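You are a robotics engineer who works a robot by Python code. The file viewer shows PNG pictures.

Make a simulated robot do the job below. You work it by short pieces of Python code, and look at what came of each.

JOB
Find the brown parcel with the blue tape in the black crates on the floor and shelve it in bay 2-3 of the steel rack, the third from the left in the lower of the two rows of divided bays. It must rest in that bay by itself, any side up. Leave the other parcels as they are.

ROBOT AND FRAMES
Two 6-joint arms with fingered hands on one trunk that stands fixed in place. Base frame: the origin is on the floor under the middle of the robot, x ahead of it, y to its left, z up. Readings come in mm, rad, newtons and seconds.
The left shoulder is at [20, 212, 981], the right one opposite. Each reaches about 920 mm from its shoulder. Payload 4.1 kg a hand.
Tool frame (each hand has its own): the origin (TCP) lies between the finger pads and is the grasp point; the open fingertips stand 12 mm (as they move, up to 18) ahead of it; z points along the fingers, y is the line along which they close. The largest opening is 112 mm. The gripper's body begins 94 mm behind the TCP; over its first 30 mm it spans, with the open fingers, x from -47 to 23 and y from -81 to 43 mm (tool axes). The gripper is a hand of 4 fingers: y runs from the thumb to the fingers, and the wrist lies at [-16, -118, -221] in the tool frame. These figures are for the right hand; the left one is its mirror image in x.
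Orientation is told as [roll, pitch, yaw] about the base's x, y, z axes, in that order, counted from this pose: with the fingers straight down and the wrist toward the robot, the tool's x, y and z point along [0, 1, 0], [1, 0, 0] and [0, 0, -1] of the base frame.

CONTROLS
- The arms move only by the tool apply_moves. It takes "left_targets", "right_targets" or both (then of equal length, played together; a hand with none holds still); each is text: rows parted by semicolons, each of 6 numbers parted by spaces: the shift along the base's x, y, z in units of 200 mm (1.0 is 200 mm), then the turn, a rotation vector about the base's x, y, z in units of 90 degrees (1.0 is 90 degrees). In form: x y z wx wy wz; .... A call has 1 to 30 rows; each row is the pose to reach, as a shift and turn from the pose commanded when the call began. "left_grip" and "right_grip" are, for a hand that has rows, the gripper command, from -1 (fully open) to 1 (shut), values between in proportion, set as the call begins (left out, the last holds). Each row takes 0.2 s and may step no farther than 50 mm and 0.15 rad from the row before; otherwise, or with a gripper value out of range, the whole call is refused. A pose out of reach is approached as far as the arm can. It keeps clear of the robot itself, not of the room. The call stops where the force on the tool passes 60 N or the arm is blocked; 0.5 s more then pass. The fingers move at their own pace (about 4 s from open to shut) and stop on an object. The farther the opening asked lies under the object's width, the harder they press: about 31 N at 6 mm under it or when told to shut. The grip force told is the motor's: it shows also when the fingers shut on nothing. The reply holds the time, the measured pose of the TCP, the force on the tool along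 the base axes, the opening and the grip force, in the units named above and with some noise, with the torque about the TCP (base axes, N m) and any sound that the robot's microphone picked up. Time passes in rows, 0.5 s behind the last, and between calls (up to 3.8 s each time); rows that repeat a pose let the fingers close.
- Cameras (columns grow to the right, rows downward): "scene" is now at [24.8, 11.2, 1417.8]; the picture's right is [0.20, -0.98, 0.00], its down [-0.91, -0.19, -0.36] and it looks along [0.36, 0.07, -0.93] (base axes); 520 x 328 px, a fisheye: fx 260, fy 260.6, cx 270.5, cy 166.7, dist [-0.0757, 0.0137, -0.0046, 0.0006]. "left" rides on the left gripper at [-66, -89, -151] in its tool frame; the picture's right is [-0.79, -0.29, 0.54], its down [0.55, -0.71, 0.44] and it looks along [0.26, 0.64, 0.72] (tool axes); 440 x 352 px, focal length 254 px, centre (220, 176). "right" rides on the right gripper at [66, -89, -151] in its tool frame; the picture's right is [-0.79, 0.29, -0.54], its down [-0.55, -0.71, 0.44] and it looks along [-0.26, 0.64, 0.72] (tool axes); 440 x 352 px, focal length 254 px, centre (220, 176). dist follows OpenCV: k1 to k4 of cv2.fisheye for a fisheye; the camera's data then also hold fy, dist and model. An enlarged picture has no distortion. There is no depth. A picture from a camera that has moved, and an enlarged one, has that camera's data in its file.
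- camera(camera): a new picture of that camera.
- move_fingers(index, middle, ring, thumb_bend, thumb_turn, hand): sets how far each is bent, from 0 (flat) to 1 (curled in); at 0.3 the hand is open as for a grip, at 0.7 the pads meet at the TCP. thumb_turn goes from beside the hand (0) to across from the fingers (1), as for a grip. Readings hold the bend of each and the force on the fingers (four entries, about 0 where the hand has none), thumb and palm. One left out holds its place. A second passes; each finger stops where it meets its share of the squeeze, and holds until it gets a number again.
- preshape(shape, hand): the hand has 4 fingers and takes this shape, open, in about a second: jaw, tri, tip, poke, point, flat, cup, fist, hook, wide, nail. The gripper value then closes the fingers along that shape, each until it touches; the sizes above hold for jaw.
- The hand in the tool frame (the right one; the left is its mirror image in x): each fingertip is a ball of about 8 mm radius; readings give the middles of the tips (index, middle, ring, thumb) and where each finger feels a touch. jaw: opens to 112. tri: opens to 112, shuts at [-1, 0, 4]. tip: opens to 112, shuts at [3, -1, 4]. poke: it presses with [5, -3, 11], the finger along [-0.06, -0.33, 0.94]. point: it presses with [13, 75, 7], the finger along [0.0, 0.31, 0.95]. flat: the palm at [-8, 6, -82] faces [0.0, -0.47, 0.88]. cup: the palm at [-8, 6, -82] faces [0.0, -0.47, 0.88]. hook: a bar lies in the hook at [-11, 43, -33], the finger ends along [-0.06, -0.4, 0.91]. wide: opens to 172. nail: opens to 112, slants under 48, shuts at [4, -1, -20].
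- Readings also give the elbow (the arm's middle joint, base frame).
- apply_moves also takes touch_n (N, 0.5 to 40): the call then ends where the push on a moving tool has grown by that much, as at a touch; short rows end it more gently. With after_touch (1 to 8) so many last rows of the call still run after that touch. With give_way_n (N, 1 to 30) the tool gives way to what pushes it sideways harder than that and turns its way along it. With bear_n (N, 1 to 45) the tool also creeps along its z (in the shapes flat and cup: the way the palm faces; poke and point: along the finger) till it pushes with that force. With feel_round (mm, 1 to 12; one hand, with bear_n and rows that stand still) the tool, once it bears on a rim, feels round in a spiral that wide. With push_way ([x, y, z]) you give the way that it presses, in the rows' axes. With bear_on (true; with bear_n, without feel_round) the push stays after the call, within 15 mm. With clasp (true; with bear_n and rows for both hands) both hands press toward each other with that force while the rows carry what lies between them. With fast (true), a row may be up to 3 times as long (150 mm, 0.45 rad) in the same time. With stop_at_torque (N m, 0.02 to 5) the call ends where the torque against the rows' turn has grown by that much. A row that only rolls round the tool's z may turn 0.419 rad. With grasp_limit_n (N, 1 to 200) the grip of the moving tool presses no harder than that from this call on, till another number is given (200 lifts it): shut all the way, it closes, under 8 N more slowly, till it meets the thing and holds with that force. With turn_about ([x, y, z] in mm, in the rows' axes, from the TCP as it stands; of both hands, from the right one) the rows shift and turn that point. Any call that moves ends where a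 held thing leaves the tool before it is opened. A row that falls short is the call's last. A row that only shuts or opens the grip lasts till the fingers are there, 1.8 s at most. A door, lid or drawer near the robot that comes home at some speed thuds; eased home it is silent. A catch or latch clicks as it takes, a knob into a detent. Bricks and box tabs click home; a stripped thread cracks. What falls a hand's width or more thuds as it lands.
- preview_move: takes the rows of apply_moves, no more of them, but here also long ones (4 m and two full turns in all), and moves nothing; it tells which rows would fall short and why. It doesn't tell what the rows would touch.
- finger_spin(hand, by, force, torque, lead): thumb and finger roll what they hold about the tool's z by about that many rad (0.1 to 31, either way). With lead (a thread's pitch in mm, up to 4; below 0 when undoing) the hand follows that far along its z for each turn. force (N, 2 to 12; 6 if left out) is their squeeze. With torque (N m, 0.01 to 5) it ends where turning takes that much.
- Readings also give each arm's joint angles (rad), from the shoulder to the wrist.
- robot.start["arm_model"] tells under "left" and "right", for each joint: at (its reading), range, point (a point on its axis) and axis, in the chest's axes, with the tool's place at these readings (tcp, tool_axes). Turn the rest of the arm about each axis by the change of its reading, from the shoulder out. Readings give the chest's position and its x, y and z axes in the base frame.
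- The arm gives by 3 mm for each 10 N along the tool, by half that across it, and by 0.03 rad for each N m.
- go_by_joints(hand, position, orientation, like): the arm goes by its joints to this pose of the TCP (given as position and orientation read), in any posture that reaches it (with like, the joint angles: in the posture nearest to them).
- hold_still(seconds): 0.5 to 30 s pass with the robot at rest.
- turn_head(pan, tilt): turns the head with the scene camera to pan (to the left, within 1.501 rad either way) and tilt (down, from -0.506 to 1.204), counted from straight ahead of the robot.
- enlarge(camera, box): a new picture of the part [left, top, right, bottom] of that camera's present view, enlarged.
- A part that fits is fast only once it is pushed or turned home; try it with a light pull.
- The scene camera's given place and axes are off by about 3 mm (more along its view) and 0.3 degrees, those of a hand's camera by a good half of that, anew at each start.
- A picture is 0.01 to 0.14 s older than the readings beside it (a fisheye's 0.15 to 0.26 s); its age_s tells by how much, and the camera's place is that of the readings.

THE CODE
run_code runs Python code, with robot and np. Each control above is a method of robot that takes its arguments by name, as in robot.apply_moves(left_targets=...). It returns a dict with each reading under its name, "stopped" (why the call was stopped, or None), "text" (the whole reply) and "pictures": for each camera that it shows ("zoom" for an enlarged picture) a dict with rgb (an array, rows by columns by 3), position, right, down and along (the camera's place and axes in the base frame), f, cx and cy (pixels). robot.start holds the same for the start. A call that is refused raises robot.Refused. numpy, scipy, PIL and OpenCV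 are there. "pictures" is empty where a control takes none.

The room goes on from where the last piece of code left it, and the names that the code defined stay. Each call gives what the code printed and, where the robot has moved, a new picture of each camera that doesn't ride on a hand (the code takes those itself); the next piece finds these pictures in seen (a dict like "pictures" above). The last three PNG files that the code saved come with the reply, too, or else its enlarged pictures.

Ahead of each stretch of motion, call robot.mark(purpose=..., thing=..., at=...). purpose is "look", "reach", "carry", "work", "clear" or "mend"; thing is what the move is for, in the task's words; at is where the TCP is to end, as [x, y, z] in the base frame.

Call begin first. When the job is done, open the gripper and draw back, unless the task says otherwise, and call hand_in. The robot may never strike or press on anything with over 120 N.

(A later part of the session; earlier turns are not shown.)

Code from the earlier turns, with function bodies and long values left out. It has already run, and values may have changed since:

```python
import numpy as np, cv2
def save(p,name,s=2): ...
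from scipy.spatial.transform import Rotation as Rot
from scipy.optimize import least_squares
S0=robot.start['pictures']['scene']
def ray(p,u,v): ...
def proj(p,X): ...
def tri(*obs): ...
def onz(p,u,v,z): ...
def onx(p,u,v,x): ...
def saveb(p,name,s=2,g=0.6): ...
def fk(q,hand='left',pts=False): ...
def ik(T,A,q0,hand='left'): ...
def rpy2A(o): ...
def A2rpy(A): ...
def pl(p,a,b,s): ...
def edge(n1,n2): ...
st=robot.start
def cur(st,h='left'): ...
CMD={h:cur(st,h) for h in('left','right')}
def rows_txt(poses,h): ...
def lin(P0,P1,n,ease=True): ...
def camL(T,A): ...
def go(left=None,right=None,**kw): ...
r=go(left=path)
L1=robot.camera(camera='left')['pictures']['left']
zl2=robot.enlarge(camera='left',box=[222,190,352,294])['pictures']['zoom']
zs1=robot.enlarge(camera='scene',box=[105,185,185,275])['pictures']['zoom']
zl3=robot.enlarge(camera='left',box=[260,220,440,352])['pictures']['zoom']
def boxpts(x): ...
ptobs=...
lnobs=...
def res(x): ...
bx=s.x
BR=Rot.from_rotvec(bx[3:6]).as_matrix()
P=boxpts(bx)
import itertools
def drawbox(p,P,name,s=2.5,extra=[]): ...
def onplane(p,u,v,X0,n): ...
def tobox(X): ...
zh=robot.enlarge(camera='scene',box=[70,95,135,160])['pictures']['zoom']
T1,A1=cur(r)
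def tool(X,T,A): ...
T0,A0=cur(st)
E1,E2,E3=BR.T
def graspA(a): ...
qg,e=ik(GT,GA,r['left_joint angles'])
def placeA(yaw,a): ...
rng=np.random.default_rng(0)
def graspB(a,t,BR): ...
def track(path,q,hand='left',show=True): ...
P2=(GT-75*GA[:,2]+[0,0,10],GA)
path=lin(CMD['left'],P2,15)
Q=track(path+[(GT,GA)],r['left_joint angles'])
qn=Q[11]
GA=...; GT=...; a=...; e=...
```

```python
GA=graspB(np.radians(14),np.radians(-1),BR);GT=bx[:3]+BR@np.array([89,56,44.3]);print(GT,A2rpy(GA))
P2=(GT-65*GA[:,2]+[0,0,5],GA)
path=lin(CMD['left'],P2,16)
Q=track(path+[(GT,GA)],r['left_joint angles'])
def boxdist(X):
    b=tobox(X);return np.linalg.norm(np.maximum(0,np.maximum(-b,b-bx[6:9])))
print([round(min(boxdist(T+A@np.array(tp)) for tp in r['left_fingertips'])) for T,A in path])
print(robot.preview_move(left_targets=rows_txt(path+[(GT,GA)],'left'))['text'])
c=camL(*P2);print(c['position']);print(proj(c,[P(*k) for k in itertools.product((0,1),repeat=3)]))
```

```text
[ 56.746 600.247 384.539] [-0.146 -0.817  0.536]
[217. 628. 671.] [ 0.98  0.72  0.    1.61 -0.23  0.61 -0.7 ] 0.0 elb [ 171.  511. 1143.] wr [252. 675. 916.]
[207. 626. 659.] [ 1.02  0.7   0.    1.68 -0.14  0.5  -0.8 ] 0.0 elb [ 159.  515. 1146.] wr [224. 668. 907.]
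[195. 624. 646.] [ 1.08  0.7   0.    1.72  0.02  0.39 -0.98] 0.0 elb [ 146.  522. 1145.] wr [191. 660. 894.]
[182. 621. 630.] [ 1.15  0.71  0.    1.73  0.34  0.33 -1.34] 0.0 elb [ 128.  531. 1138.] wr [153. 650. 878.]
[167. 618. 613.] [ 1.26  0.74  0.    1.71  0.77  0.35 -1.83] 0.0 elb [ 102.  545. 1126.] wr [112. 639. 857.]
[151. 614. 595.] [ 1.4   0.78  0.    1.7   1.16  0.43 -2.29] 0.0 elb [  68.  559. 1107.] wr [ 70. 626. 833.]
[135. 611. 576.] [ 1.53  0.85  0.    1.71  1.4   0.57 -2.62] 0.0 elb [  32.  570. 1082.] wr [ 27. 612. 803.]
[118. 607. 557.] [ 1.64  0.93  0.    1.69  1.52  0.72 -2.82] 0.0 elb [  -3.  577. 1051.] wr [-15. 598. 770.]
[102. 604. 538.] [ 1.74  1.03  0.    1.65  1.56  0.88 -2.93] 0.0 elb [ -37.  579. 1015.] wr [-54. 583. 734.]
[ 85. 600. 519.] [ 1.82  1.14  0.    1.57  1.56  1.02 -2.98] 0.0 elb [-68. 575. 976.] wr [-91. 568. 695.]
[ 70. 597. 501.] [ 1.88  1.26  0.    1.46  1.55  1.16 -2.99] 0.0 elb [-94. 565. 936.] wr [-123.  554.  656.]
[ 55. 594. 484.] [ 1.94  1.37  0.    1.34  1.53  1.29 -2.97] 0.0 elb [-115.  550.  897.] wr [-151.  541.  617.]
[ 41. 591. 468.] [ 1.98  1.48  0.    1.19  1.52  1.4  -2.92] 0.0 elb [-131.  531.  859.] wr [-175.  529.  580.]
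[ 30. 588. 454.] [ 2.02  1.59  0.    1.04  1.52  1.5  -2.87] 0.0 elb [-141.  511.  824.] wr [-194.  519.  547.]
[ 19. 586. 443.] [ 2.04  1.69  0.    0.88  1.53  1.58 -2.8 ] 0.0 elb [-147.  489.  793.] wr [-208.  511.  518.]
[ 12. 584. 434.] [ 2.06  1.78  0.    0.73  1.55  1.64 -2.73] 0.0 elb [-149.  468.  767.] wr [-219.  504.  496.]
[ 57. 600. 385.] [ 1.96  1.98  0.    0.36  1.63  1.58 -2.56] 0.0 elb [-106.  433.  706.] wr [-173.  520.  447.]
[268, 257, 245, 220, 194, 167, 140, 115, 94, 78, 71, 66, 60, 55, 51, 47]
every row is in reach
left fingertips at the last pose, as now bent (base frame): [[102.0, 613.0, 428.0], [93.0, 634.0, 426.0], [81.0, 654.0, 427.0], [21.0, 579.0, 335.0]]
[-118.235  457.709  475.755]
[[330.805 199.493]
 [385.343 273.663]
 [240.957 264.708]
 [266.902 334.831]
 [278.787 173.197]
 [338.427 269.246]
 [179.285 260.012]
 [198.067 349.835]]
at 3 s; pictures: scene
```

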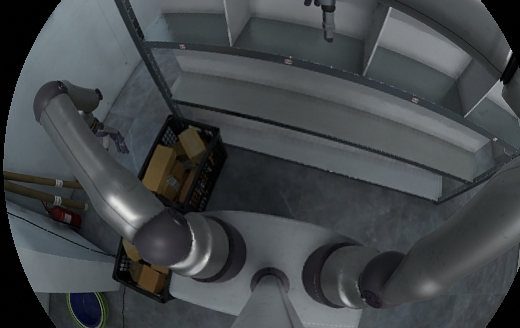

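```python
ax7=np.array([0,-0.6017,-0.7988])
n=len(path);path2=[]
for i,(T,A) in enumerate(path):
    s=(i+1)/n;path2.append((T,A@Rot.from_rotvec(ax7*0.16*np.sin(np.pi*s)).as_matrix()))
Q=np.array(track(path2,r['left_joint angles'],show=False));print(Q[:,4:].round(2).T)
assert Q[:,6].min()>-2.93
robot.mark(purpose='reach',thing='brown parcel with the blue tape',at=GT.round().tolist())
r=go(left=path2)
def brief(r,h='left'):
    print('stopped',r['stopped'],'t',r['t'])
    for k in r:
        if k.startswith(h) or 'sound' in k: print(' ',k,r[k])
brief(r)
L2=robot.camera(camera='left')['pictures']['left'];drawbox(L2,P,'l2.png')
zm=robot.enlarge(camera='left',box=[200,160,440,352])['pictures']['zoom'];saveb(zm,'zm.png',2.5)
zs2=robot.enlarge(camera='scene',box=[105,185,185,275])['pictures']['zoom'];saveb(zs2,'zs2.png',2)
```

```text
[[-0.22 -0.14  0.03  0.34  0.76  1.13  1.38  1.5   1.55  1.55  1.54  1.53  1.52  1.52  1.53  1.55]
 [ 0.61  0.5   0.4   0.34  0.36  0.44  0.57  0.72  0.88  1.02  1.16  1.29  1.4   1.5   1.58  1.64]
 [-0.68 -0.74 -0.91 -1.23 -1.69 -2.12 -2.44 -2.63 -2.75 -2.81 -2.83 -2.84 -2.82 -2.8  -2.76 -2.73]]
stopped None t 6.6
  left_position [12.5, 585.0, 431.4]
  left_orientation [-0.143, -0.82, 0.531]
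  left_force [-1.2, 0.3, -0.3]
  left_ft_torque [-0.01, -0.02, 0.03]
  left_gripper_width 111.6
  left_grip_force 0.1
  left_shape jaw
  left_bend [0.3, 0.3, 0.3, 0.3, 0.97]
  left_finger forces [0.0, 0.0, 0.0, 0.0, 0.0, 0.1]
  left_fingertips [[-12.8, 63.2, 3.7], [10.2, 63.9, 3.9], [34.4, 63.8, -0.2], [-0.3, -64.4, 1.6]]
  left_joint angles [2.061, 1.791, 0.0, 0.707, 1.545, 1.644, -2.719]
  left_elbow [-144.3, 466.1, 764.1]
  left joints allow a turn about the tool's z of [0.698, -2.793]
at 7 s; pictures: scene, l2.png, zm.png, zs2.png
```

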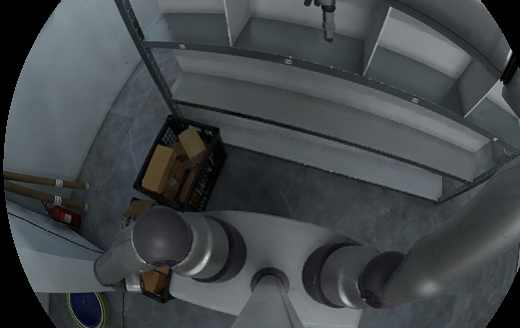

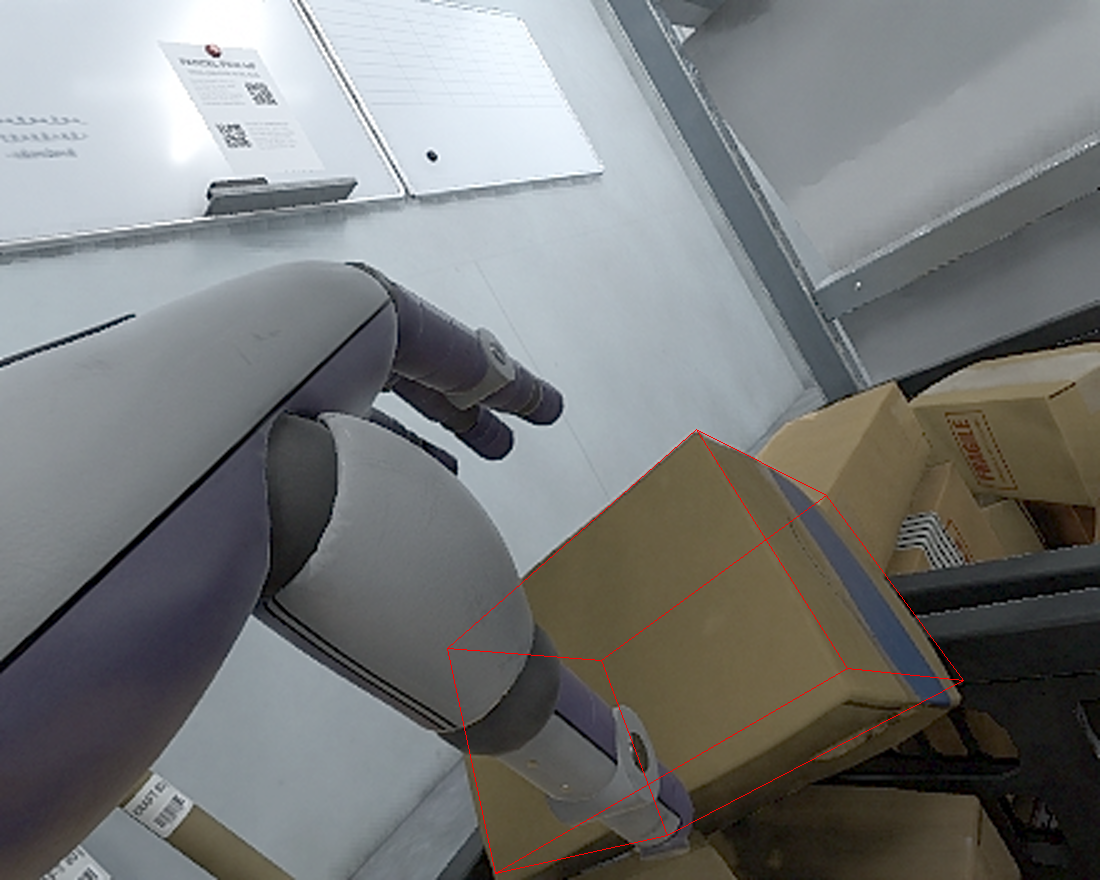

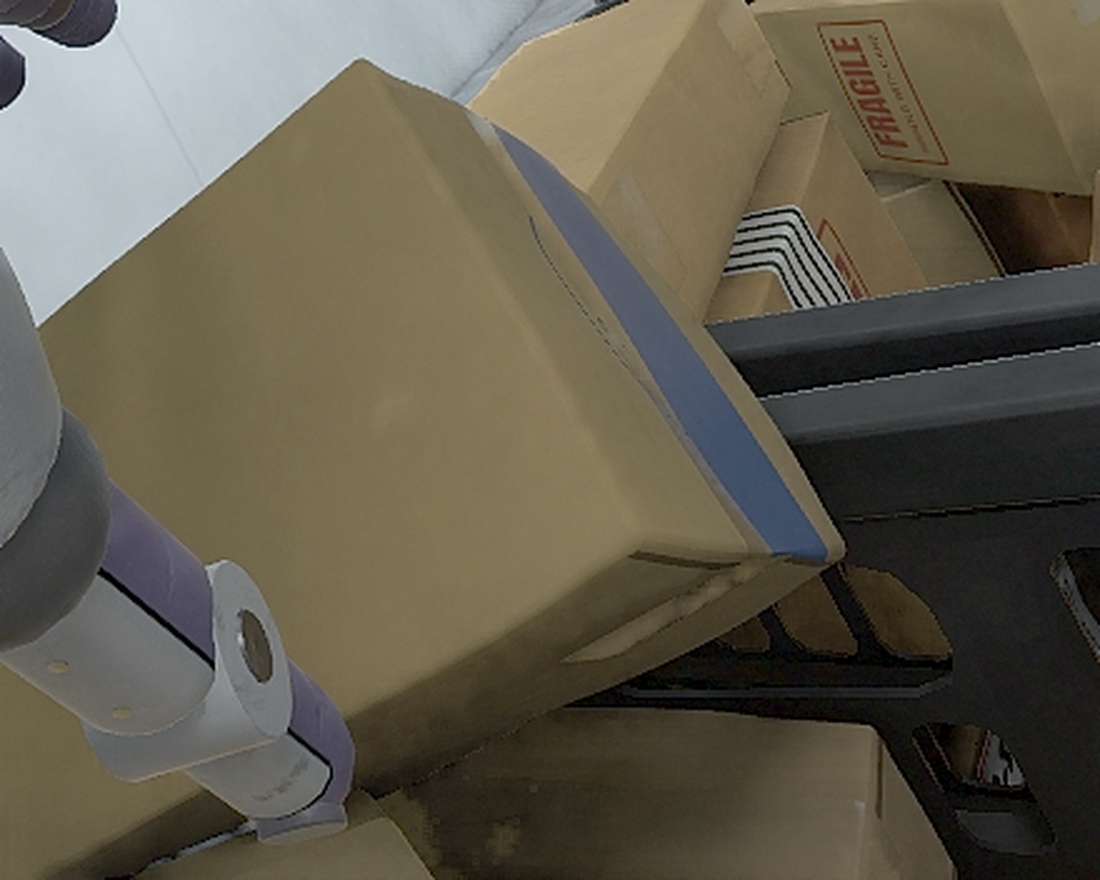

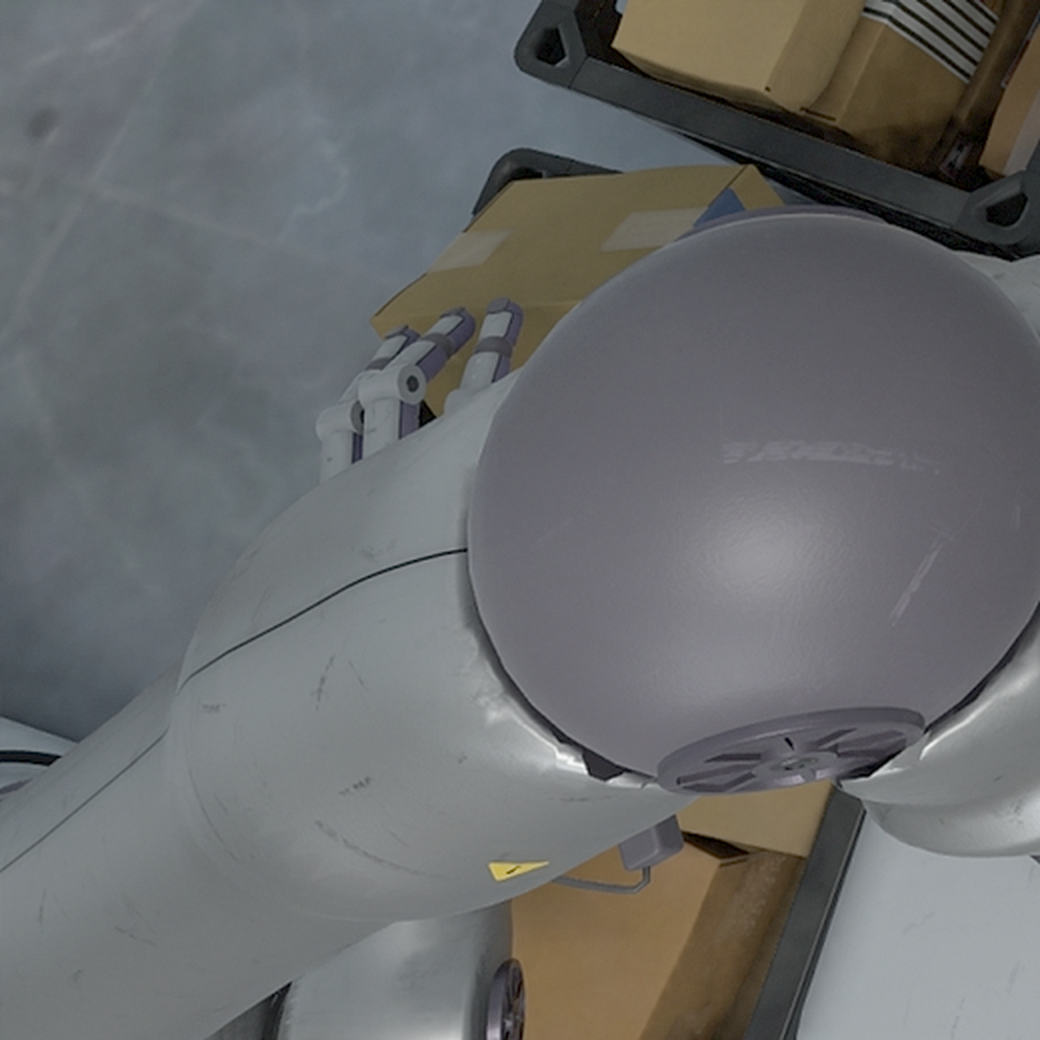

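```python
ptobs+=[(zm,2.5,(1,0,0),(360,56),2),(zm,2.5,(1,0,1),(636,546),2),(zm,2.5,(0,0,1),(850,556),1.5),(zs2,2,(0,1,0),(510,181),1),(zs2,2,(1,1,0),(369,320),1)]
lnobs+=[(zm,2.5,(1,0,0),(1,1,0),(40,325),2),(zm,2.5,(1,0,0),(1,1,0),(200,190),2),(zm,2.5,(1,0,1),(1,1,1),(350,718),2),(zm,2.5,(1,0,1),(1,1,1),(190,795),2),(zm,2.5,(1,0,1),(1,1,1),(40,875),2),(zm,2.5,(0,0,1),(0,1,1),(560,705),1),(zm,2.5,(0,0,1),(0,1,1),(390,792),1),(L2,2.5,(1,1,0),(1,1,1),(466,765),1),(L2,2.5,(1,1,0),(1,1,1),(492,860),1)]
s=least_squares(res,bx);bx=s.x;BR=Rot.from_rotvec(bx[3:6]).as_matrix();P=boxpts(bx)
print(bx,BR,s.fun.round(1),sep='\n')
for c in itertools.product((0,1),repeat=3): print(c,P(*c))
print('B',tri((zm,360/2.5,58/2.5),(zl2,833/2.5,487/2.5)),'E',tri((zm,636/2.5,546/2.5),(zl2,990/2.5,521/2.5)))
drawbox(zm,P,'fit.png')
zn=robot.enlarge(camera='left',box=[215,272,315,352])['pictures']['zoom'];saveb(zn,'zn.png',2.5,.5)
nE=pl(zl3,(510,403),(375,352),2.5)
for uv in[(388,817),(433,879)]:
    X=onplane(zm,uv[0]/2.5,uv[1]/2.5,zl3['position'],nE);print(X,tobox(X))
```

```text
[164.652 565.772 375.777   0.172  -2.446   0.406 106.862 150.906  95.359]
[[-0.784 -0.222 -0.58 ]
 [-0.023  0.944 -0.33 ]
 [ 0.621 -0.246 -0.745]]
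[ 1.8  2.2 -0.5  0.5 -1.7 -0.1  0.9 -0.5 -0.3 -0.7 -0.2  0.3  1.2 -4.9  0.  -0.7  2.9  1.5  0.8  2.7  0.3  0.  -0.3 -1.   2.8 -1.1  3.1  2.4 -0.1  3.2 -0.6
 -0.3 -0.3 -1.7  0.7  0.4  0.5  0.6  0.4  1.   0.8 -1.5 -1.3 -2.  -2.9  0.1 -1.3 -0.5  0.1 -0.5 -1.4 -4.6 -2.9  1.6  0.9 -2.1 -0.3 -0.5 -0.5 -1.5  2.3 -0.3
 -1.3 -2.4 -0.8]
(0, 0, 0) [164.652 565.772 375.777]
(0, 0, 1) [109.335 534.274 304.776]
(0, 1, 0) [131.15  708.166 338.708]
(0, 1, 1) [ 75.833 676.667 267.706]
(1, 0, 0) [ 80.903 563.336 442.107]
(1, 0, 1) [ 25.586 531.837 371.105]
(1, 1, 0) [ 47.401 705.729 405.038]
(1, 1, 1) [ -7.916 674.231 334.036]
B (array([ 82.538, 563.802, 441.687]), [0.0, 0.0]) E (array([ 29.679, 534.499, 369.18 ]), [1.4, 1.4])
[ 43.303 620.661 304.252] [ 49.456  96.303 105.518]
[ 21.169 596.698 314.774] [ 73.88   76.021 118.44 ]
at 7 s; pictures: fit.png, zn.png
```

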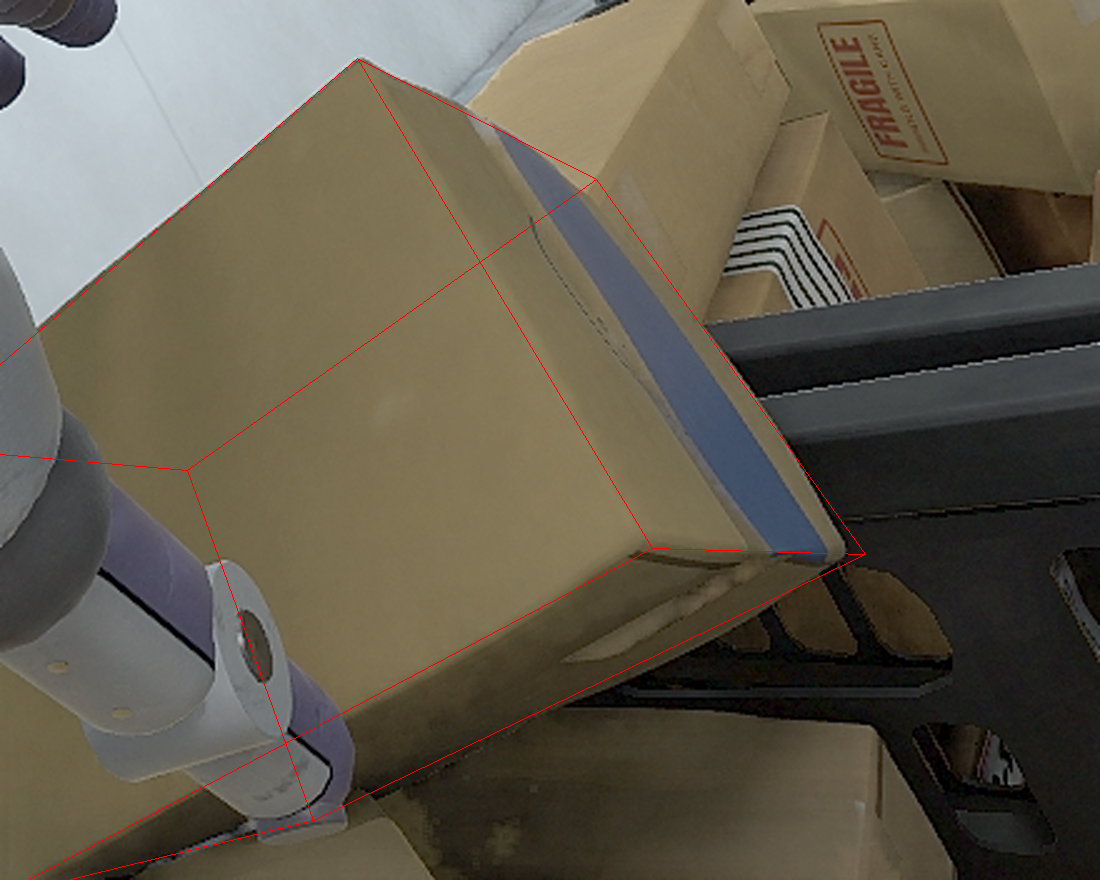

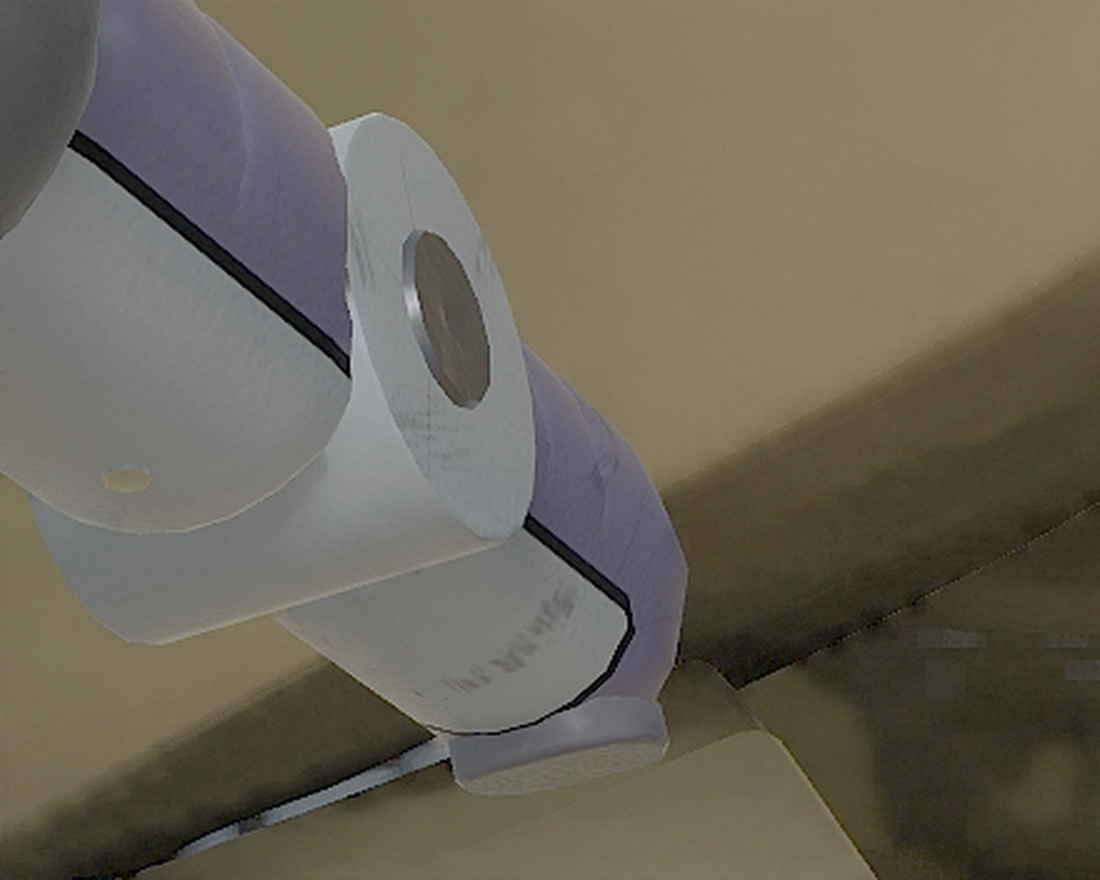

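```python
CMD['left']=cur(r)
GA=graspB(np.radians(15),np.radians(-0.5),BR);GT=bx[:3]+BR@np.array([106.5-15,58,47.2]);print(GT,A2rpy(GA))
path=lin(CMD['left'],(GT,GA),6)
Q=track(path,r['left_joint angles'])
print([tobox(GT+GA@np.array(tp)).round().tolist() for tp in r['left_fingertips']])
pv=robot.preview_move(left_targets=rows_txt(path,'left'))['text'];print(pv)
if pv.startswith('every row'):
    robot.mark(purpose='reach',thing='brown parcel with the blue tape',at=GT.round().tolist())
    r=go(left=path,touch_n=4);brief(r)
    L3=robot.camera(camera='left')['pictures']['left'];drawbox(L3,P,'l3.png')
    zs3=robot.enlarge(camera='scene',box=[115,190,160,235])['pictures']['zoom'];drawbox(zs3,P,'zs3.png',2)
```

```text
[ 52.686 602.824 383.18 ] [-0.114 -0.831  0.516]
[ 17. 587. 426.] [ 2.05  1.81  0.    0.68  1.56  1.64 -2.71] 0.0 elb [-143.  463.  757.] wr [-213.  507.  487.]
[ 24. 590. 417.] [ 2.03  1.84  0.    0.62  1.57  1.63 -2.69] 0.0 elb [-136.  458.  747.] wr [-206.  510.  478.]
[ 33. 594. 407.] [ 2.01  1.88  0.    0.55  1.59  1.62 -2.66] 0.0 elb [-128.  451.  734.] wr [-198.  513.  468.]
[ 41. 598. 397.] [ 2.    1.93  0.    0.46  1.61  1.61 -2.62] 0.0 elb [-120.  442.  721.] wr [-189.  516.  458.]
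[ 48. 601. 389.] [ 1.98  1.97  0.    0.36  1.62  1.59 -2.58] 0.0 elb [-112.  432.  708.] wr [-182.  518.  449.]
[ 53. 603. 383.] [ 1.97  2.02  0.    0.28  1.63  1.58 -2.53] 0.0 elb [-106.  422.  697.] wr [-177.  520.  443.]
[[84.0, 47.0, -16.0], [90.0, 69.0, -17.0], [100.0, 91.0, -17.0], [90.0, 58.0, 112.0]]
every row is in reach
left fingertips at the last pose, as now bent (base frame): [[97.0, 614.0, 429.0], [88.0, 635.0, 428.0], [76.0, 655.0, 429.0], [16.0, 582.0, 336.0]]
stopped stopped in row 6 (left hand): the force on the tool changed by as much as was asked; the commanded pose now lies on the row's line, as far along as the tool got t 10.0
  left_position [50.5, 601.9, 386.1]
  left_orientation [-0.125, -0.828, 0.525]
  left_force [-2.4, -2.4, 0.2]
  left_ft_torque [-0.06, 0.08, 0.0]
  left_gripper_width 110.6
  left_grip_force 0.1
  left_shape jaw
  left_bend [0.3, 0.3, 0.3, 0.24, 0.97]
  left_finger forces [0.2, 0.0, 0.0, 0.1, 4.9, 0.0]
  left_fingertips [[-12.8, 63.2, 3.7], [10.2, 63.9, 3.9], [34.4, 63.8, -0.2], [0.0, -65.6, 1.8]]
  left_touch [None, None, None, [-0.3, -57.5, -7.7]]
  left_joint angles [1.977, 2.002, 0.0, 0.305, 1.627, 1.59, -2.541]
  left_elbow [-111.8, 426.3, 703.3]
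  left joints allow a turn about the tool's z of [0.0, -2.793]
at 10 s; pictures: scene, l3.png, zs3.png
```

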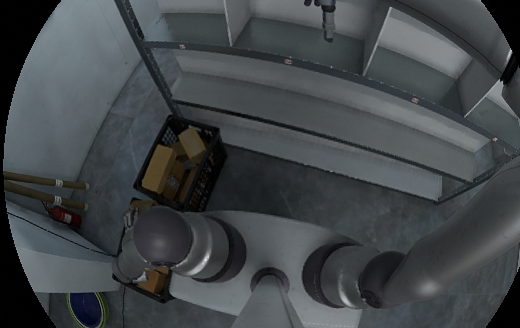

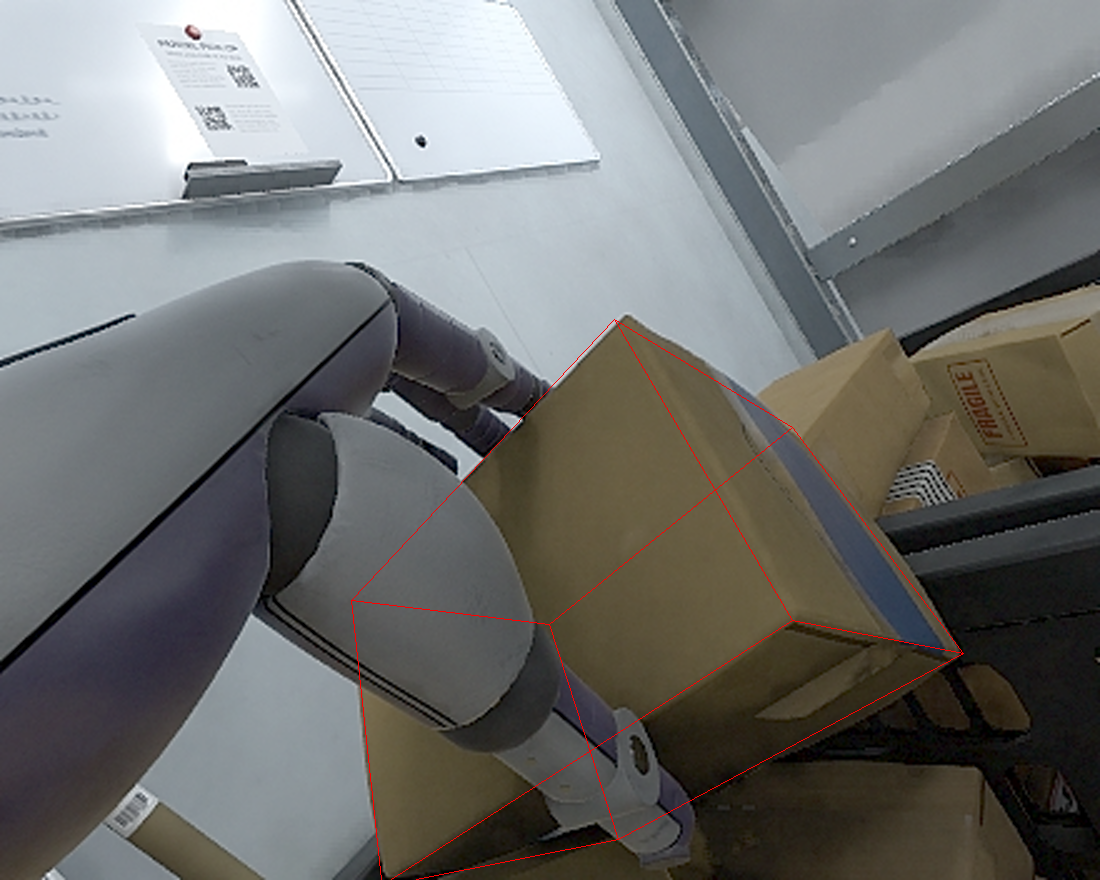

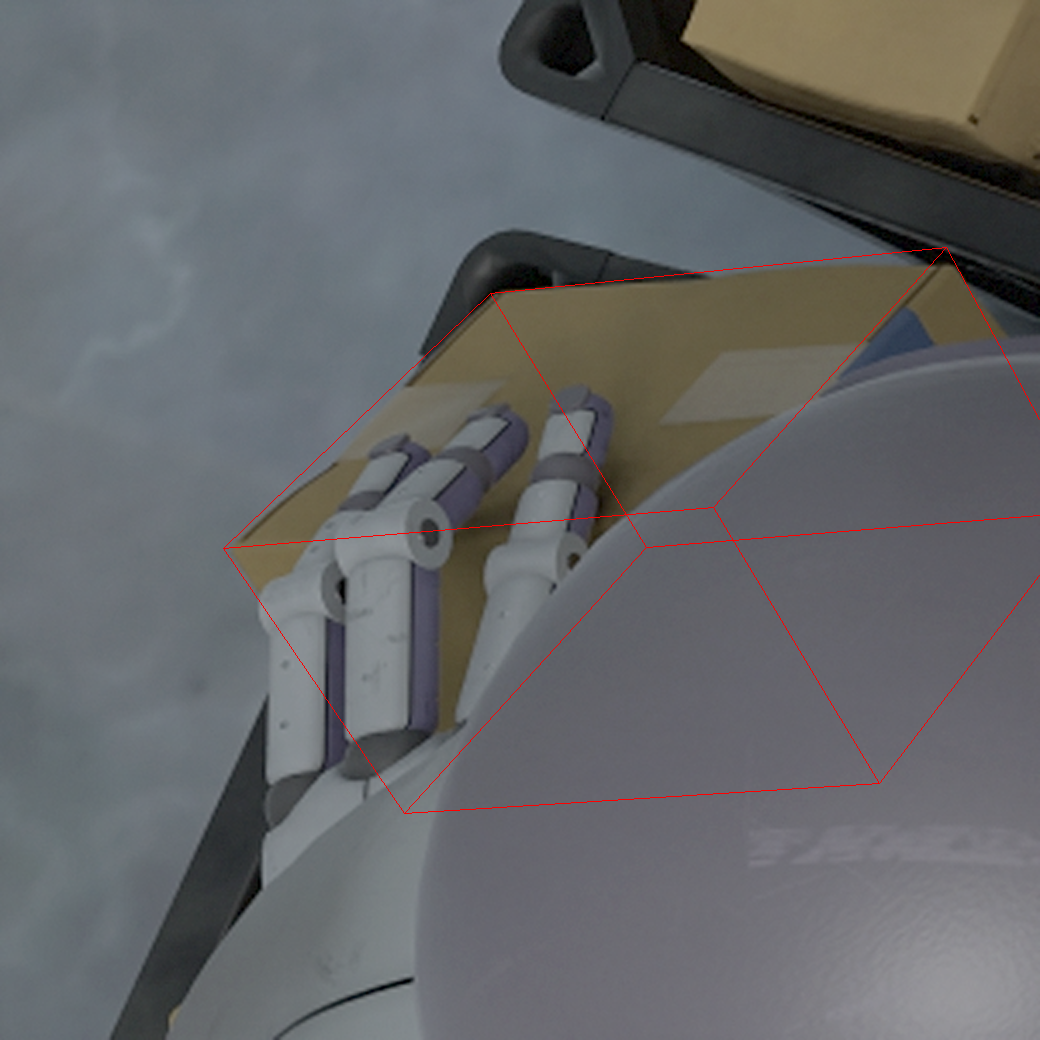

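```python
T,A=cur(r)
for c in[(1,0,0),(1,1,0),(1,0,1),(1,1,1)]: print(c,tool(P(*c),T,A))
print([tobox(T+A@np.array(tp)).round(1).tolist() for tp in r['left_fingertips']],tobox(T+A@np.array(r['left_touch'][3])))
zo=robot.enlarge(camera='left',box=[150,110,270,206])['pictures']['zoom'];drawbox(zo,P,'zo.png',2.5,[T+A@np.array(tp) for tp in r['left_fingertips']])
zp=robot.enlarge(camera='left',box=[200,256,320,352])['pictures']['zoom'];drawbox(zp,P,'zp.png',2.5,[T+A@np.array(tp) for tp in r['left_fingertips']+[r['left_touch'][3]]])
for a,t,d,k in[(15,-1,16,48.5),(15,-2,16,48.5),(14,-2,17,48.5),(13,-3,16,48.5)]:
    GA=graspB(np.radians(a),np.radians(t),BR);GT=bx[:3]+BR@np.array([106.5-d,58,k])
    print(ik(GT,GA,r['left_joint angles']),[tobox(GT+GA@np.array(tp)).round(1).tolist() for tp in r['left_fingertips']])
```

```text
(1, 0, 0) [-52.311  45.974 -26.424]
(1, 1, 0) [93.622 47.333 11.969]
(1, 0, 1) [-51.705 -49.377 -25.356]
(1, 1, 1) [ 94.229 -48.018  13.037]
[[87.6, 46.0, -16.6], [93.3, 68.3, -17.2], [103.4, 90.7, -17.0], [93.9, 56.8, 112.2]] [102.946  54.13  104.006]
(array([ 1.969,  2.01 ,  0.   ,  0.29 ,  1.629,  1.577, -2.542]), np.float64(2.3792562864747783e-13)) [[82.5, 46.9, -14.6], [88.3, 69.2, -15.3], [98.5, 91.5, -15.3], [89.9, 58.2, 114.1]]
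(array([ 1.967,  1.978,  0.   ,  0.356,  1.621,  1.563, -2.575]), np.float64(5.864672145933236e-12)) [[81.5, 47.2, -14.5], [87.2, 69.4, -15.2], [97.4, 91.8, -15.3], [91.0, 57.9, 114.1]]
(array([ 1.964,  1.998,  0.   ,  0.3  ,  1.611,  1.567, -2.53 ]), np.float64(4.0665517921886805e-13)) [[80.7, 47.0, -14.5], [86.0, 69.4, -15.2], [95.9, 91.9, -15.3], [90.0, 57.9, 114.1]]
(array([ 1.962,  1.98 ,  0.   ,  0.319,  1.591,  1.559, -2.521]), np.float64(2.435373083839682e-13)) [[80.8, 47.1, -14.4], [85.7, 69.6, -15.1], [95.2, 92.2, -15.2], [92.1, 57.6, 114.1]]
at 10 s; pictures: zo.png, zp.png
```

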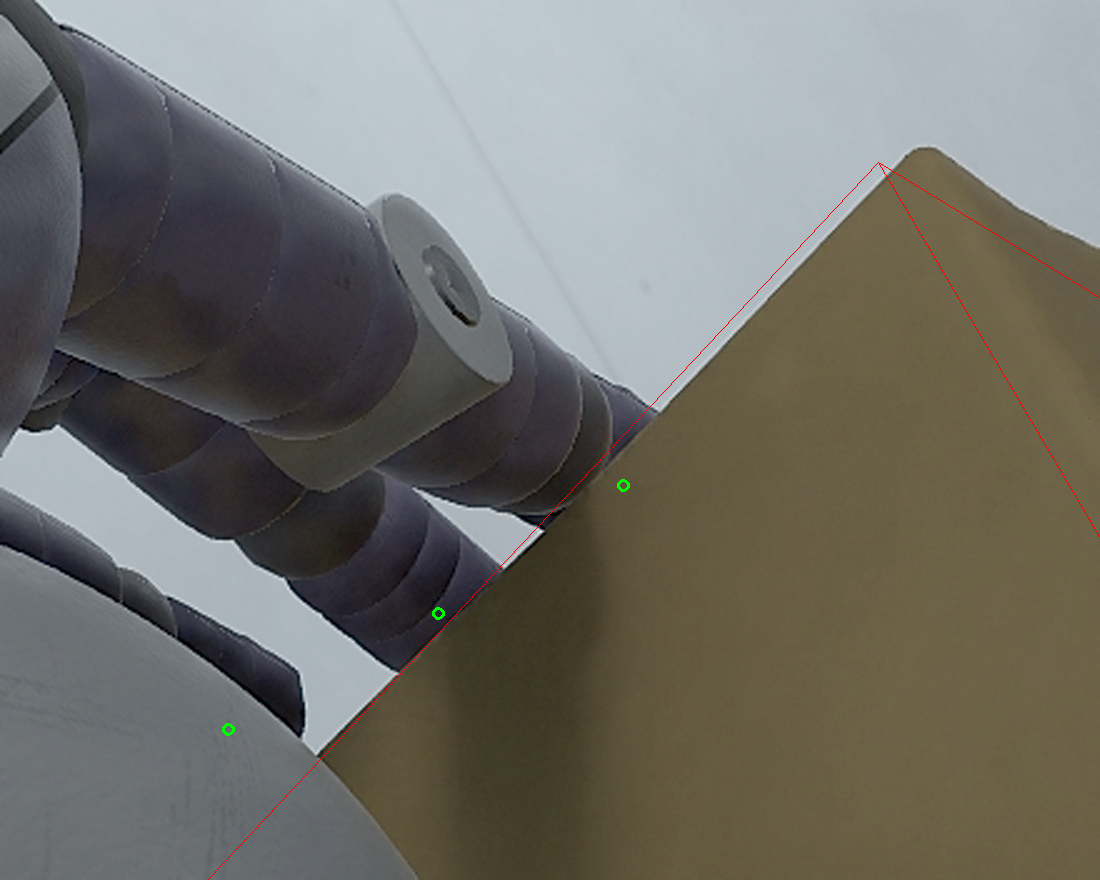

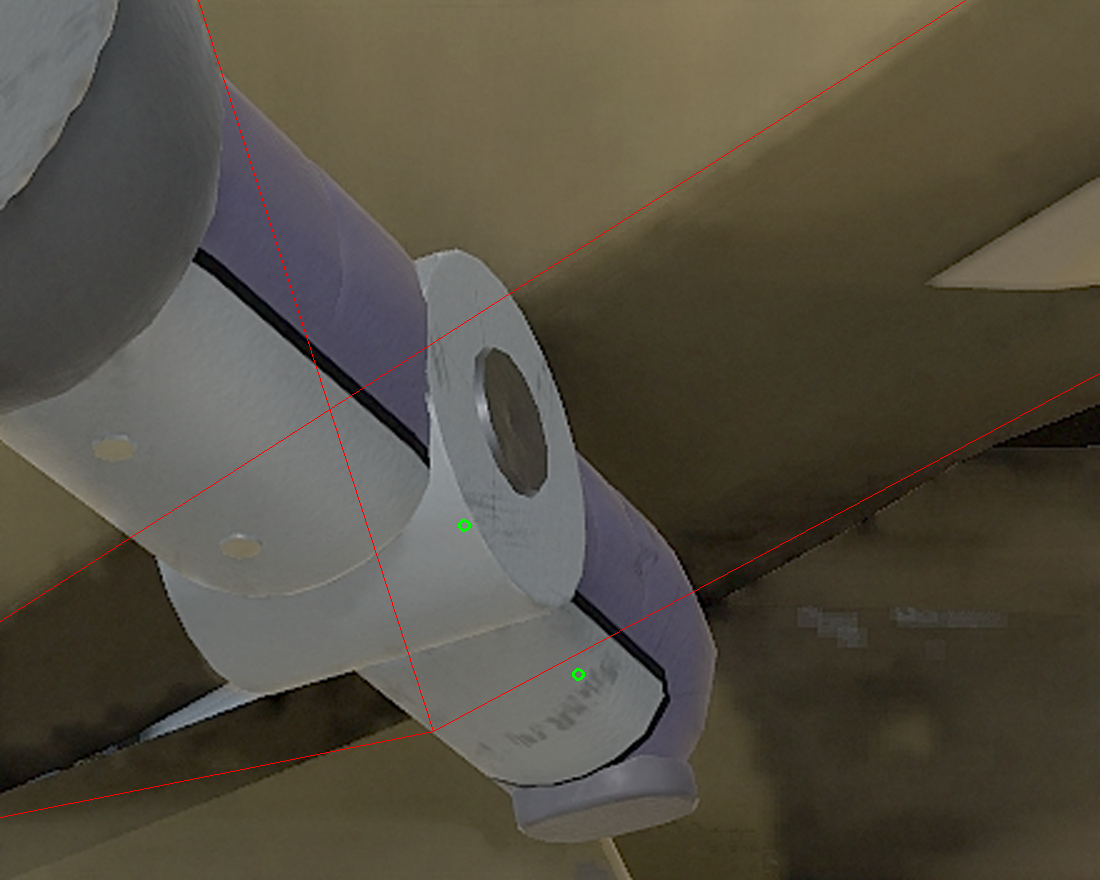

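```python
GA=graspB(np.radians(15),np.radians(-2),BR);GT=bx[:3]+BR@np.array([106.5-20,57,51.5])
print(ik(GT,GA,r['left_joint angles']),[tobox(GT+GA@np.array(tp)).round(1).tolist() for tp in r['left_fingertips']])
CMD['left']=cur(r);path=lin(CMD['left'],(GT,GA),2)
pv=robot.preview_move(left_targets=rows_txt(path,'left'))['text'];print(pv)
if pv.startswith('every row'):
    robot.mark(purpose='reach',thing='brown parcel with the blue tape',at=GT.round().tolist())
    r=robot.move_fingers(index=0.25,hand='left');brief(r)
    r=go(left=path,touch_n=6);brief(r)
    L3=robot.camera(camera='left')['pictures']['left'];drawbox(L3,P,'l3.png')
    T,A=cur(r);print([tobox(T+A@np.array(tp)).round(1).tolist() for tp in r['left_fingertips']])
```

```text
(array([ 1.964,  2.003,  0.   ,  0.312,  1.623,  1.56 , -2.557]), np.float64(5.119180032861998e-13)) [[77.5, 46.2, -11.5], [83.2, 68.4, -12.2], [93.4, 90.8, -12.3], [87.0, 56.9, 117.1]]
every row is in reach
left fingertips at the last pose, as now bent (base frame): [[100.0, 612.0, 421.0], [91.0, 633.0, 420.0], [79.0, 653.0, 421.0], [16.0, 579.0, 328.0]]
stopped None t 10.9
  left_position [50.6, 601.8, 385.9]
  left_orientation [-0.125, -0.828, 0.525]
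  left_force [-2.4, -0.8, -0.4]
  left_mean force [-2.69, -1.17, -0.5]
  left_ft_torque [-0.03, 0.11, -0.01]
  left_gripper_width 121.7
  left_grip_force 1.3
  left_shape fingers
  left_bend [0.25, 0.3, 0.3, 0.28, 0.97]
  left_finger forces [0.1, 0.0, 0.0, 0.0, 3.3, 0.1]
  left_fingertips [[-12.8, 71.0, 1.0], [10.2, 63.9, 3.9], [34.4, 63.8, -0.2], [0.7, -64.8, 2.0]]
  left_touch [None, None, None, [-0.8, -56.1, -9.1]]
  left_joint angles [1.977, 2.004, 0.0, 0.302, 1.627, 1.59, -2.539]
  left_elbow [-109.6, 425.5, 701.2]
stopped stopped in row 2 (left hand): the force on the tool changed by as much as was asked; the commanded pose now lies on the row's line, as far along as the tool got t 11.9
  left_position [50.0, 603.0, 384.5]
  left_orientation [-0.109, -0.82, 0.51]
  left_force [-3.0, -0.2, 0.0]
  left_ft_torque [-0.03, 0.07, -0.04]
  left_gripper_width 120.6
  left_grip_force 1.2
  left_shape fingers
  left_bend [0.25, 0.3, 0.3, 0.3, 0.97]
  left_finger forces [0.0, 0.1, 0.1, 0.0, 3.6, 0.1]
  left_fingertips [[-12.8, 71.0, 1.0], [10.2, 63.9, 3.9], [34.4, 63.8, -0.2], [0.0, -64.2, 2.7]]
  left_touch [None, None, None, [0.6, -57.1, -8.0]]
  left_joint angles [1.977, 1.997, 0.0, 0.318, 1.621, 1.583, -2.557]
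  left_elbow [-111.7, 427.2, 706.0]
  left joints allow a turn about the tool's z of [0.0, -2.793]
[[88.7, 46.5, -23.2], [92.0, 69.5, -16.1], [102.2, 91.8, -16.2], [93.1, 59.0, 112.0]]
at 12 s; pictures: scene, l3.png
```

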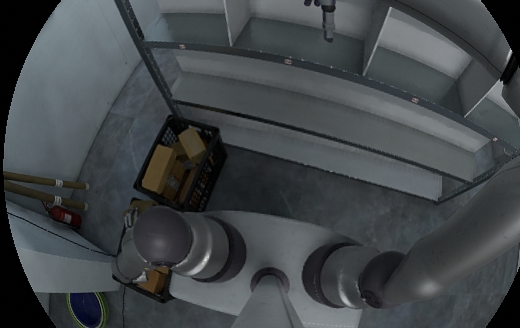

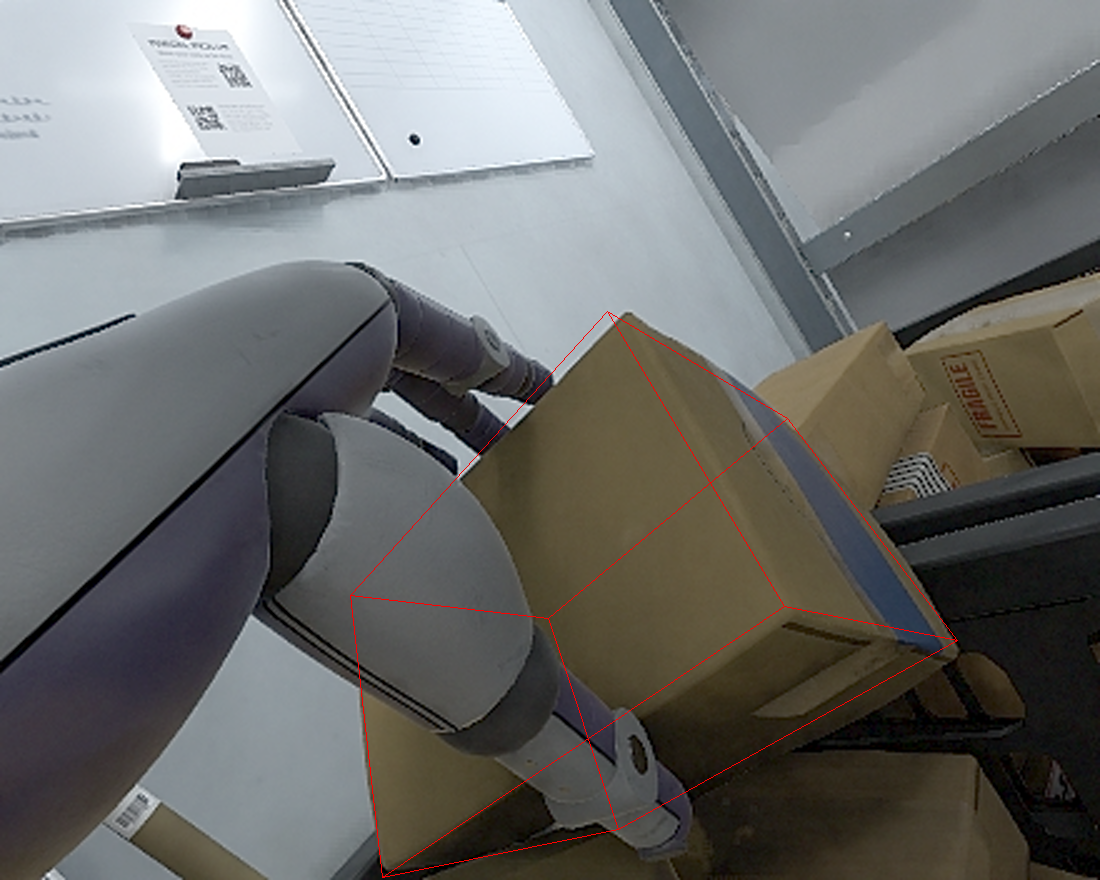

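```python
GA=graspB(np.radians(15),np.radians(-2),BR);GT=bx[:3]+BR@np.array([106.5-21,56,50])
robot.mark(purpose='reach',thing='brown parcel with the blue tape',at=GT.round().tolist())
r=robot.move_fingers(thumb_bend=0.1,hand='left');brief(r)
T,A=cur(r);print([tobox(T+A@np.array(tp)).round(1).tolist() for tp in r['left_fingertips']])
CMD['left']=cur(r);path=lin(CMD['left'],(GT,GA),2)
pv=robot.preview_move(left_targets=rows_txt(path,'left'))['text'];print(pv)
if pv.startswith('every row') and r['left_fingertips'][3][1]>-72 and r['left_finger forces'][4]<2:
    r=go(left=path,touch_n=6);brief(r)
    T,A=cur(r);print([tobox(T+A@np.array(tp)).round(1).tolist() for tp in r['left_fingertips']])
L3=robot.camera(camera='left')['pictures']['left'];drawbox(L3,P,'l3.png')
```

```text
stopped None t 13.2
  left_position [52.7, 600.0, 386.1]
  left_orientation [-0.13, -0.807, 0.536]
  left_force [4.4, -6.1, 17.7]
  left_mean force [3.24, -2.33, 9.4]
  left_ft_torque [-0.76, 0.7, 0.51]
  left_gripper_width 133.4
  left_grip_force 9.8
  left_shape fingers
  left_bend [0.25, 0.3, 0.3, 0.08, 0.98]
  left_finger forces [0.0, 0.1, 0.0, 0.0, 20.2, 0.1]
  left_fingertips [[-12.8, 71.0, 1.0], [10.2, 63.9, 3.9], [34.4, 63.8, -0.2], [3.7, -77.2, -4.2]]
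  left_touch [None, None, None, [10.1, -84.0, -2.2]]
  left_joint angles [1.974, 1.95, 0.0, 0.426, 1.625, 1.567, -2.602]
  left_elbow [-108.9, 442.2, 714.8]
[[87.3, 44.2, -25.2], [90.6, 67.0, -17.6], [100.8, 89.3, -17.3], [100.4, 55.3, 123.0]]
every row is in reach
left fingertips at the last pose, as now bent (base frame): [[104.0, 613.0, 428.0], [92.0, 634.0, 420.0], [80.0, 653.0, 421.0], [5.0, 580.0, 323.0]]
at 13 s; pictures: scene, l3.png
```

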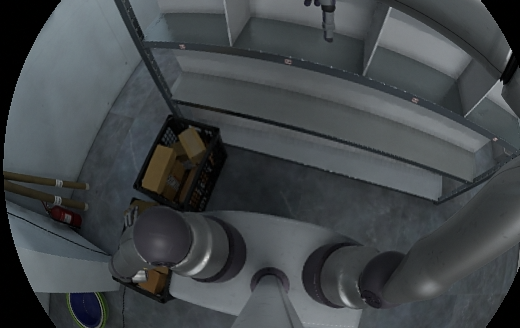

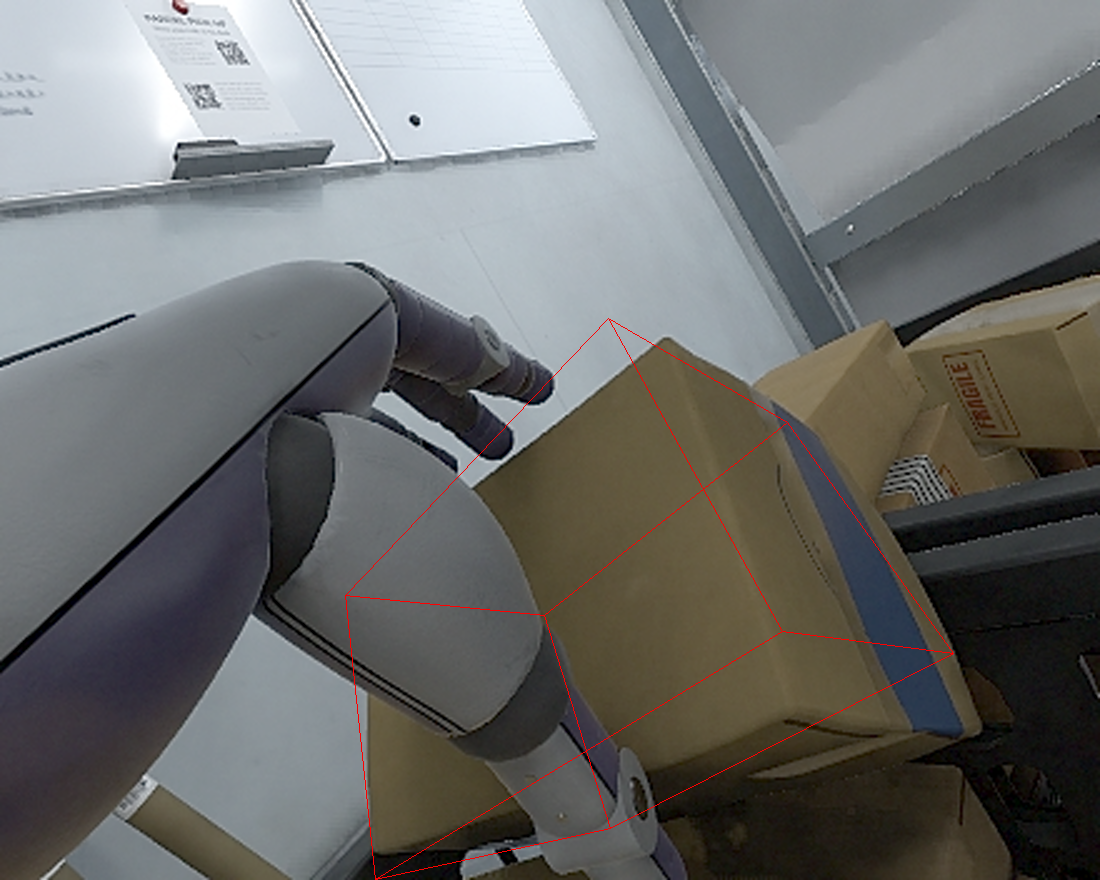

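```python
rr=robot.camera(camera='left');L4=rr['pictures']['left'];print(rr['text'])
zq=robot.enlarge(camera='left',box=[130,104,440,352])['pictures']['zoom'];saveb(zq,'zq.png',2.5,.5)
zs4=robot.enlarge(camera='scene',box=[115,190,160,235])['pictures']['zoom'];saveb(zs4,'zs4.png',2)
zq2=robot.enlarge(camera='left',box=[140,232,290,352])['pictures']['zoom'];saveb(zq2,'zq2.png',2.5,.5)
```

```text
taken
at 13 s; pictures: zq.png, zs4.png, zq2.png
```

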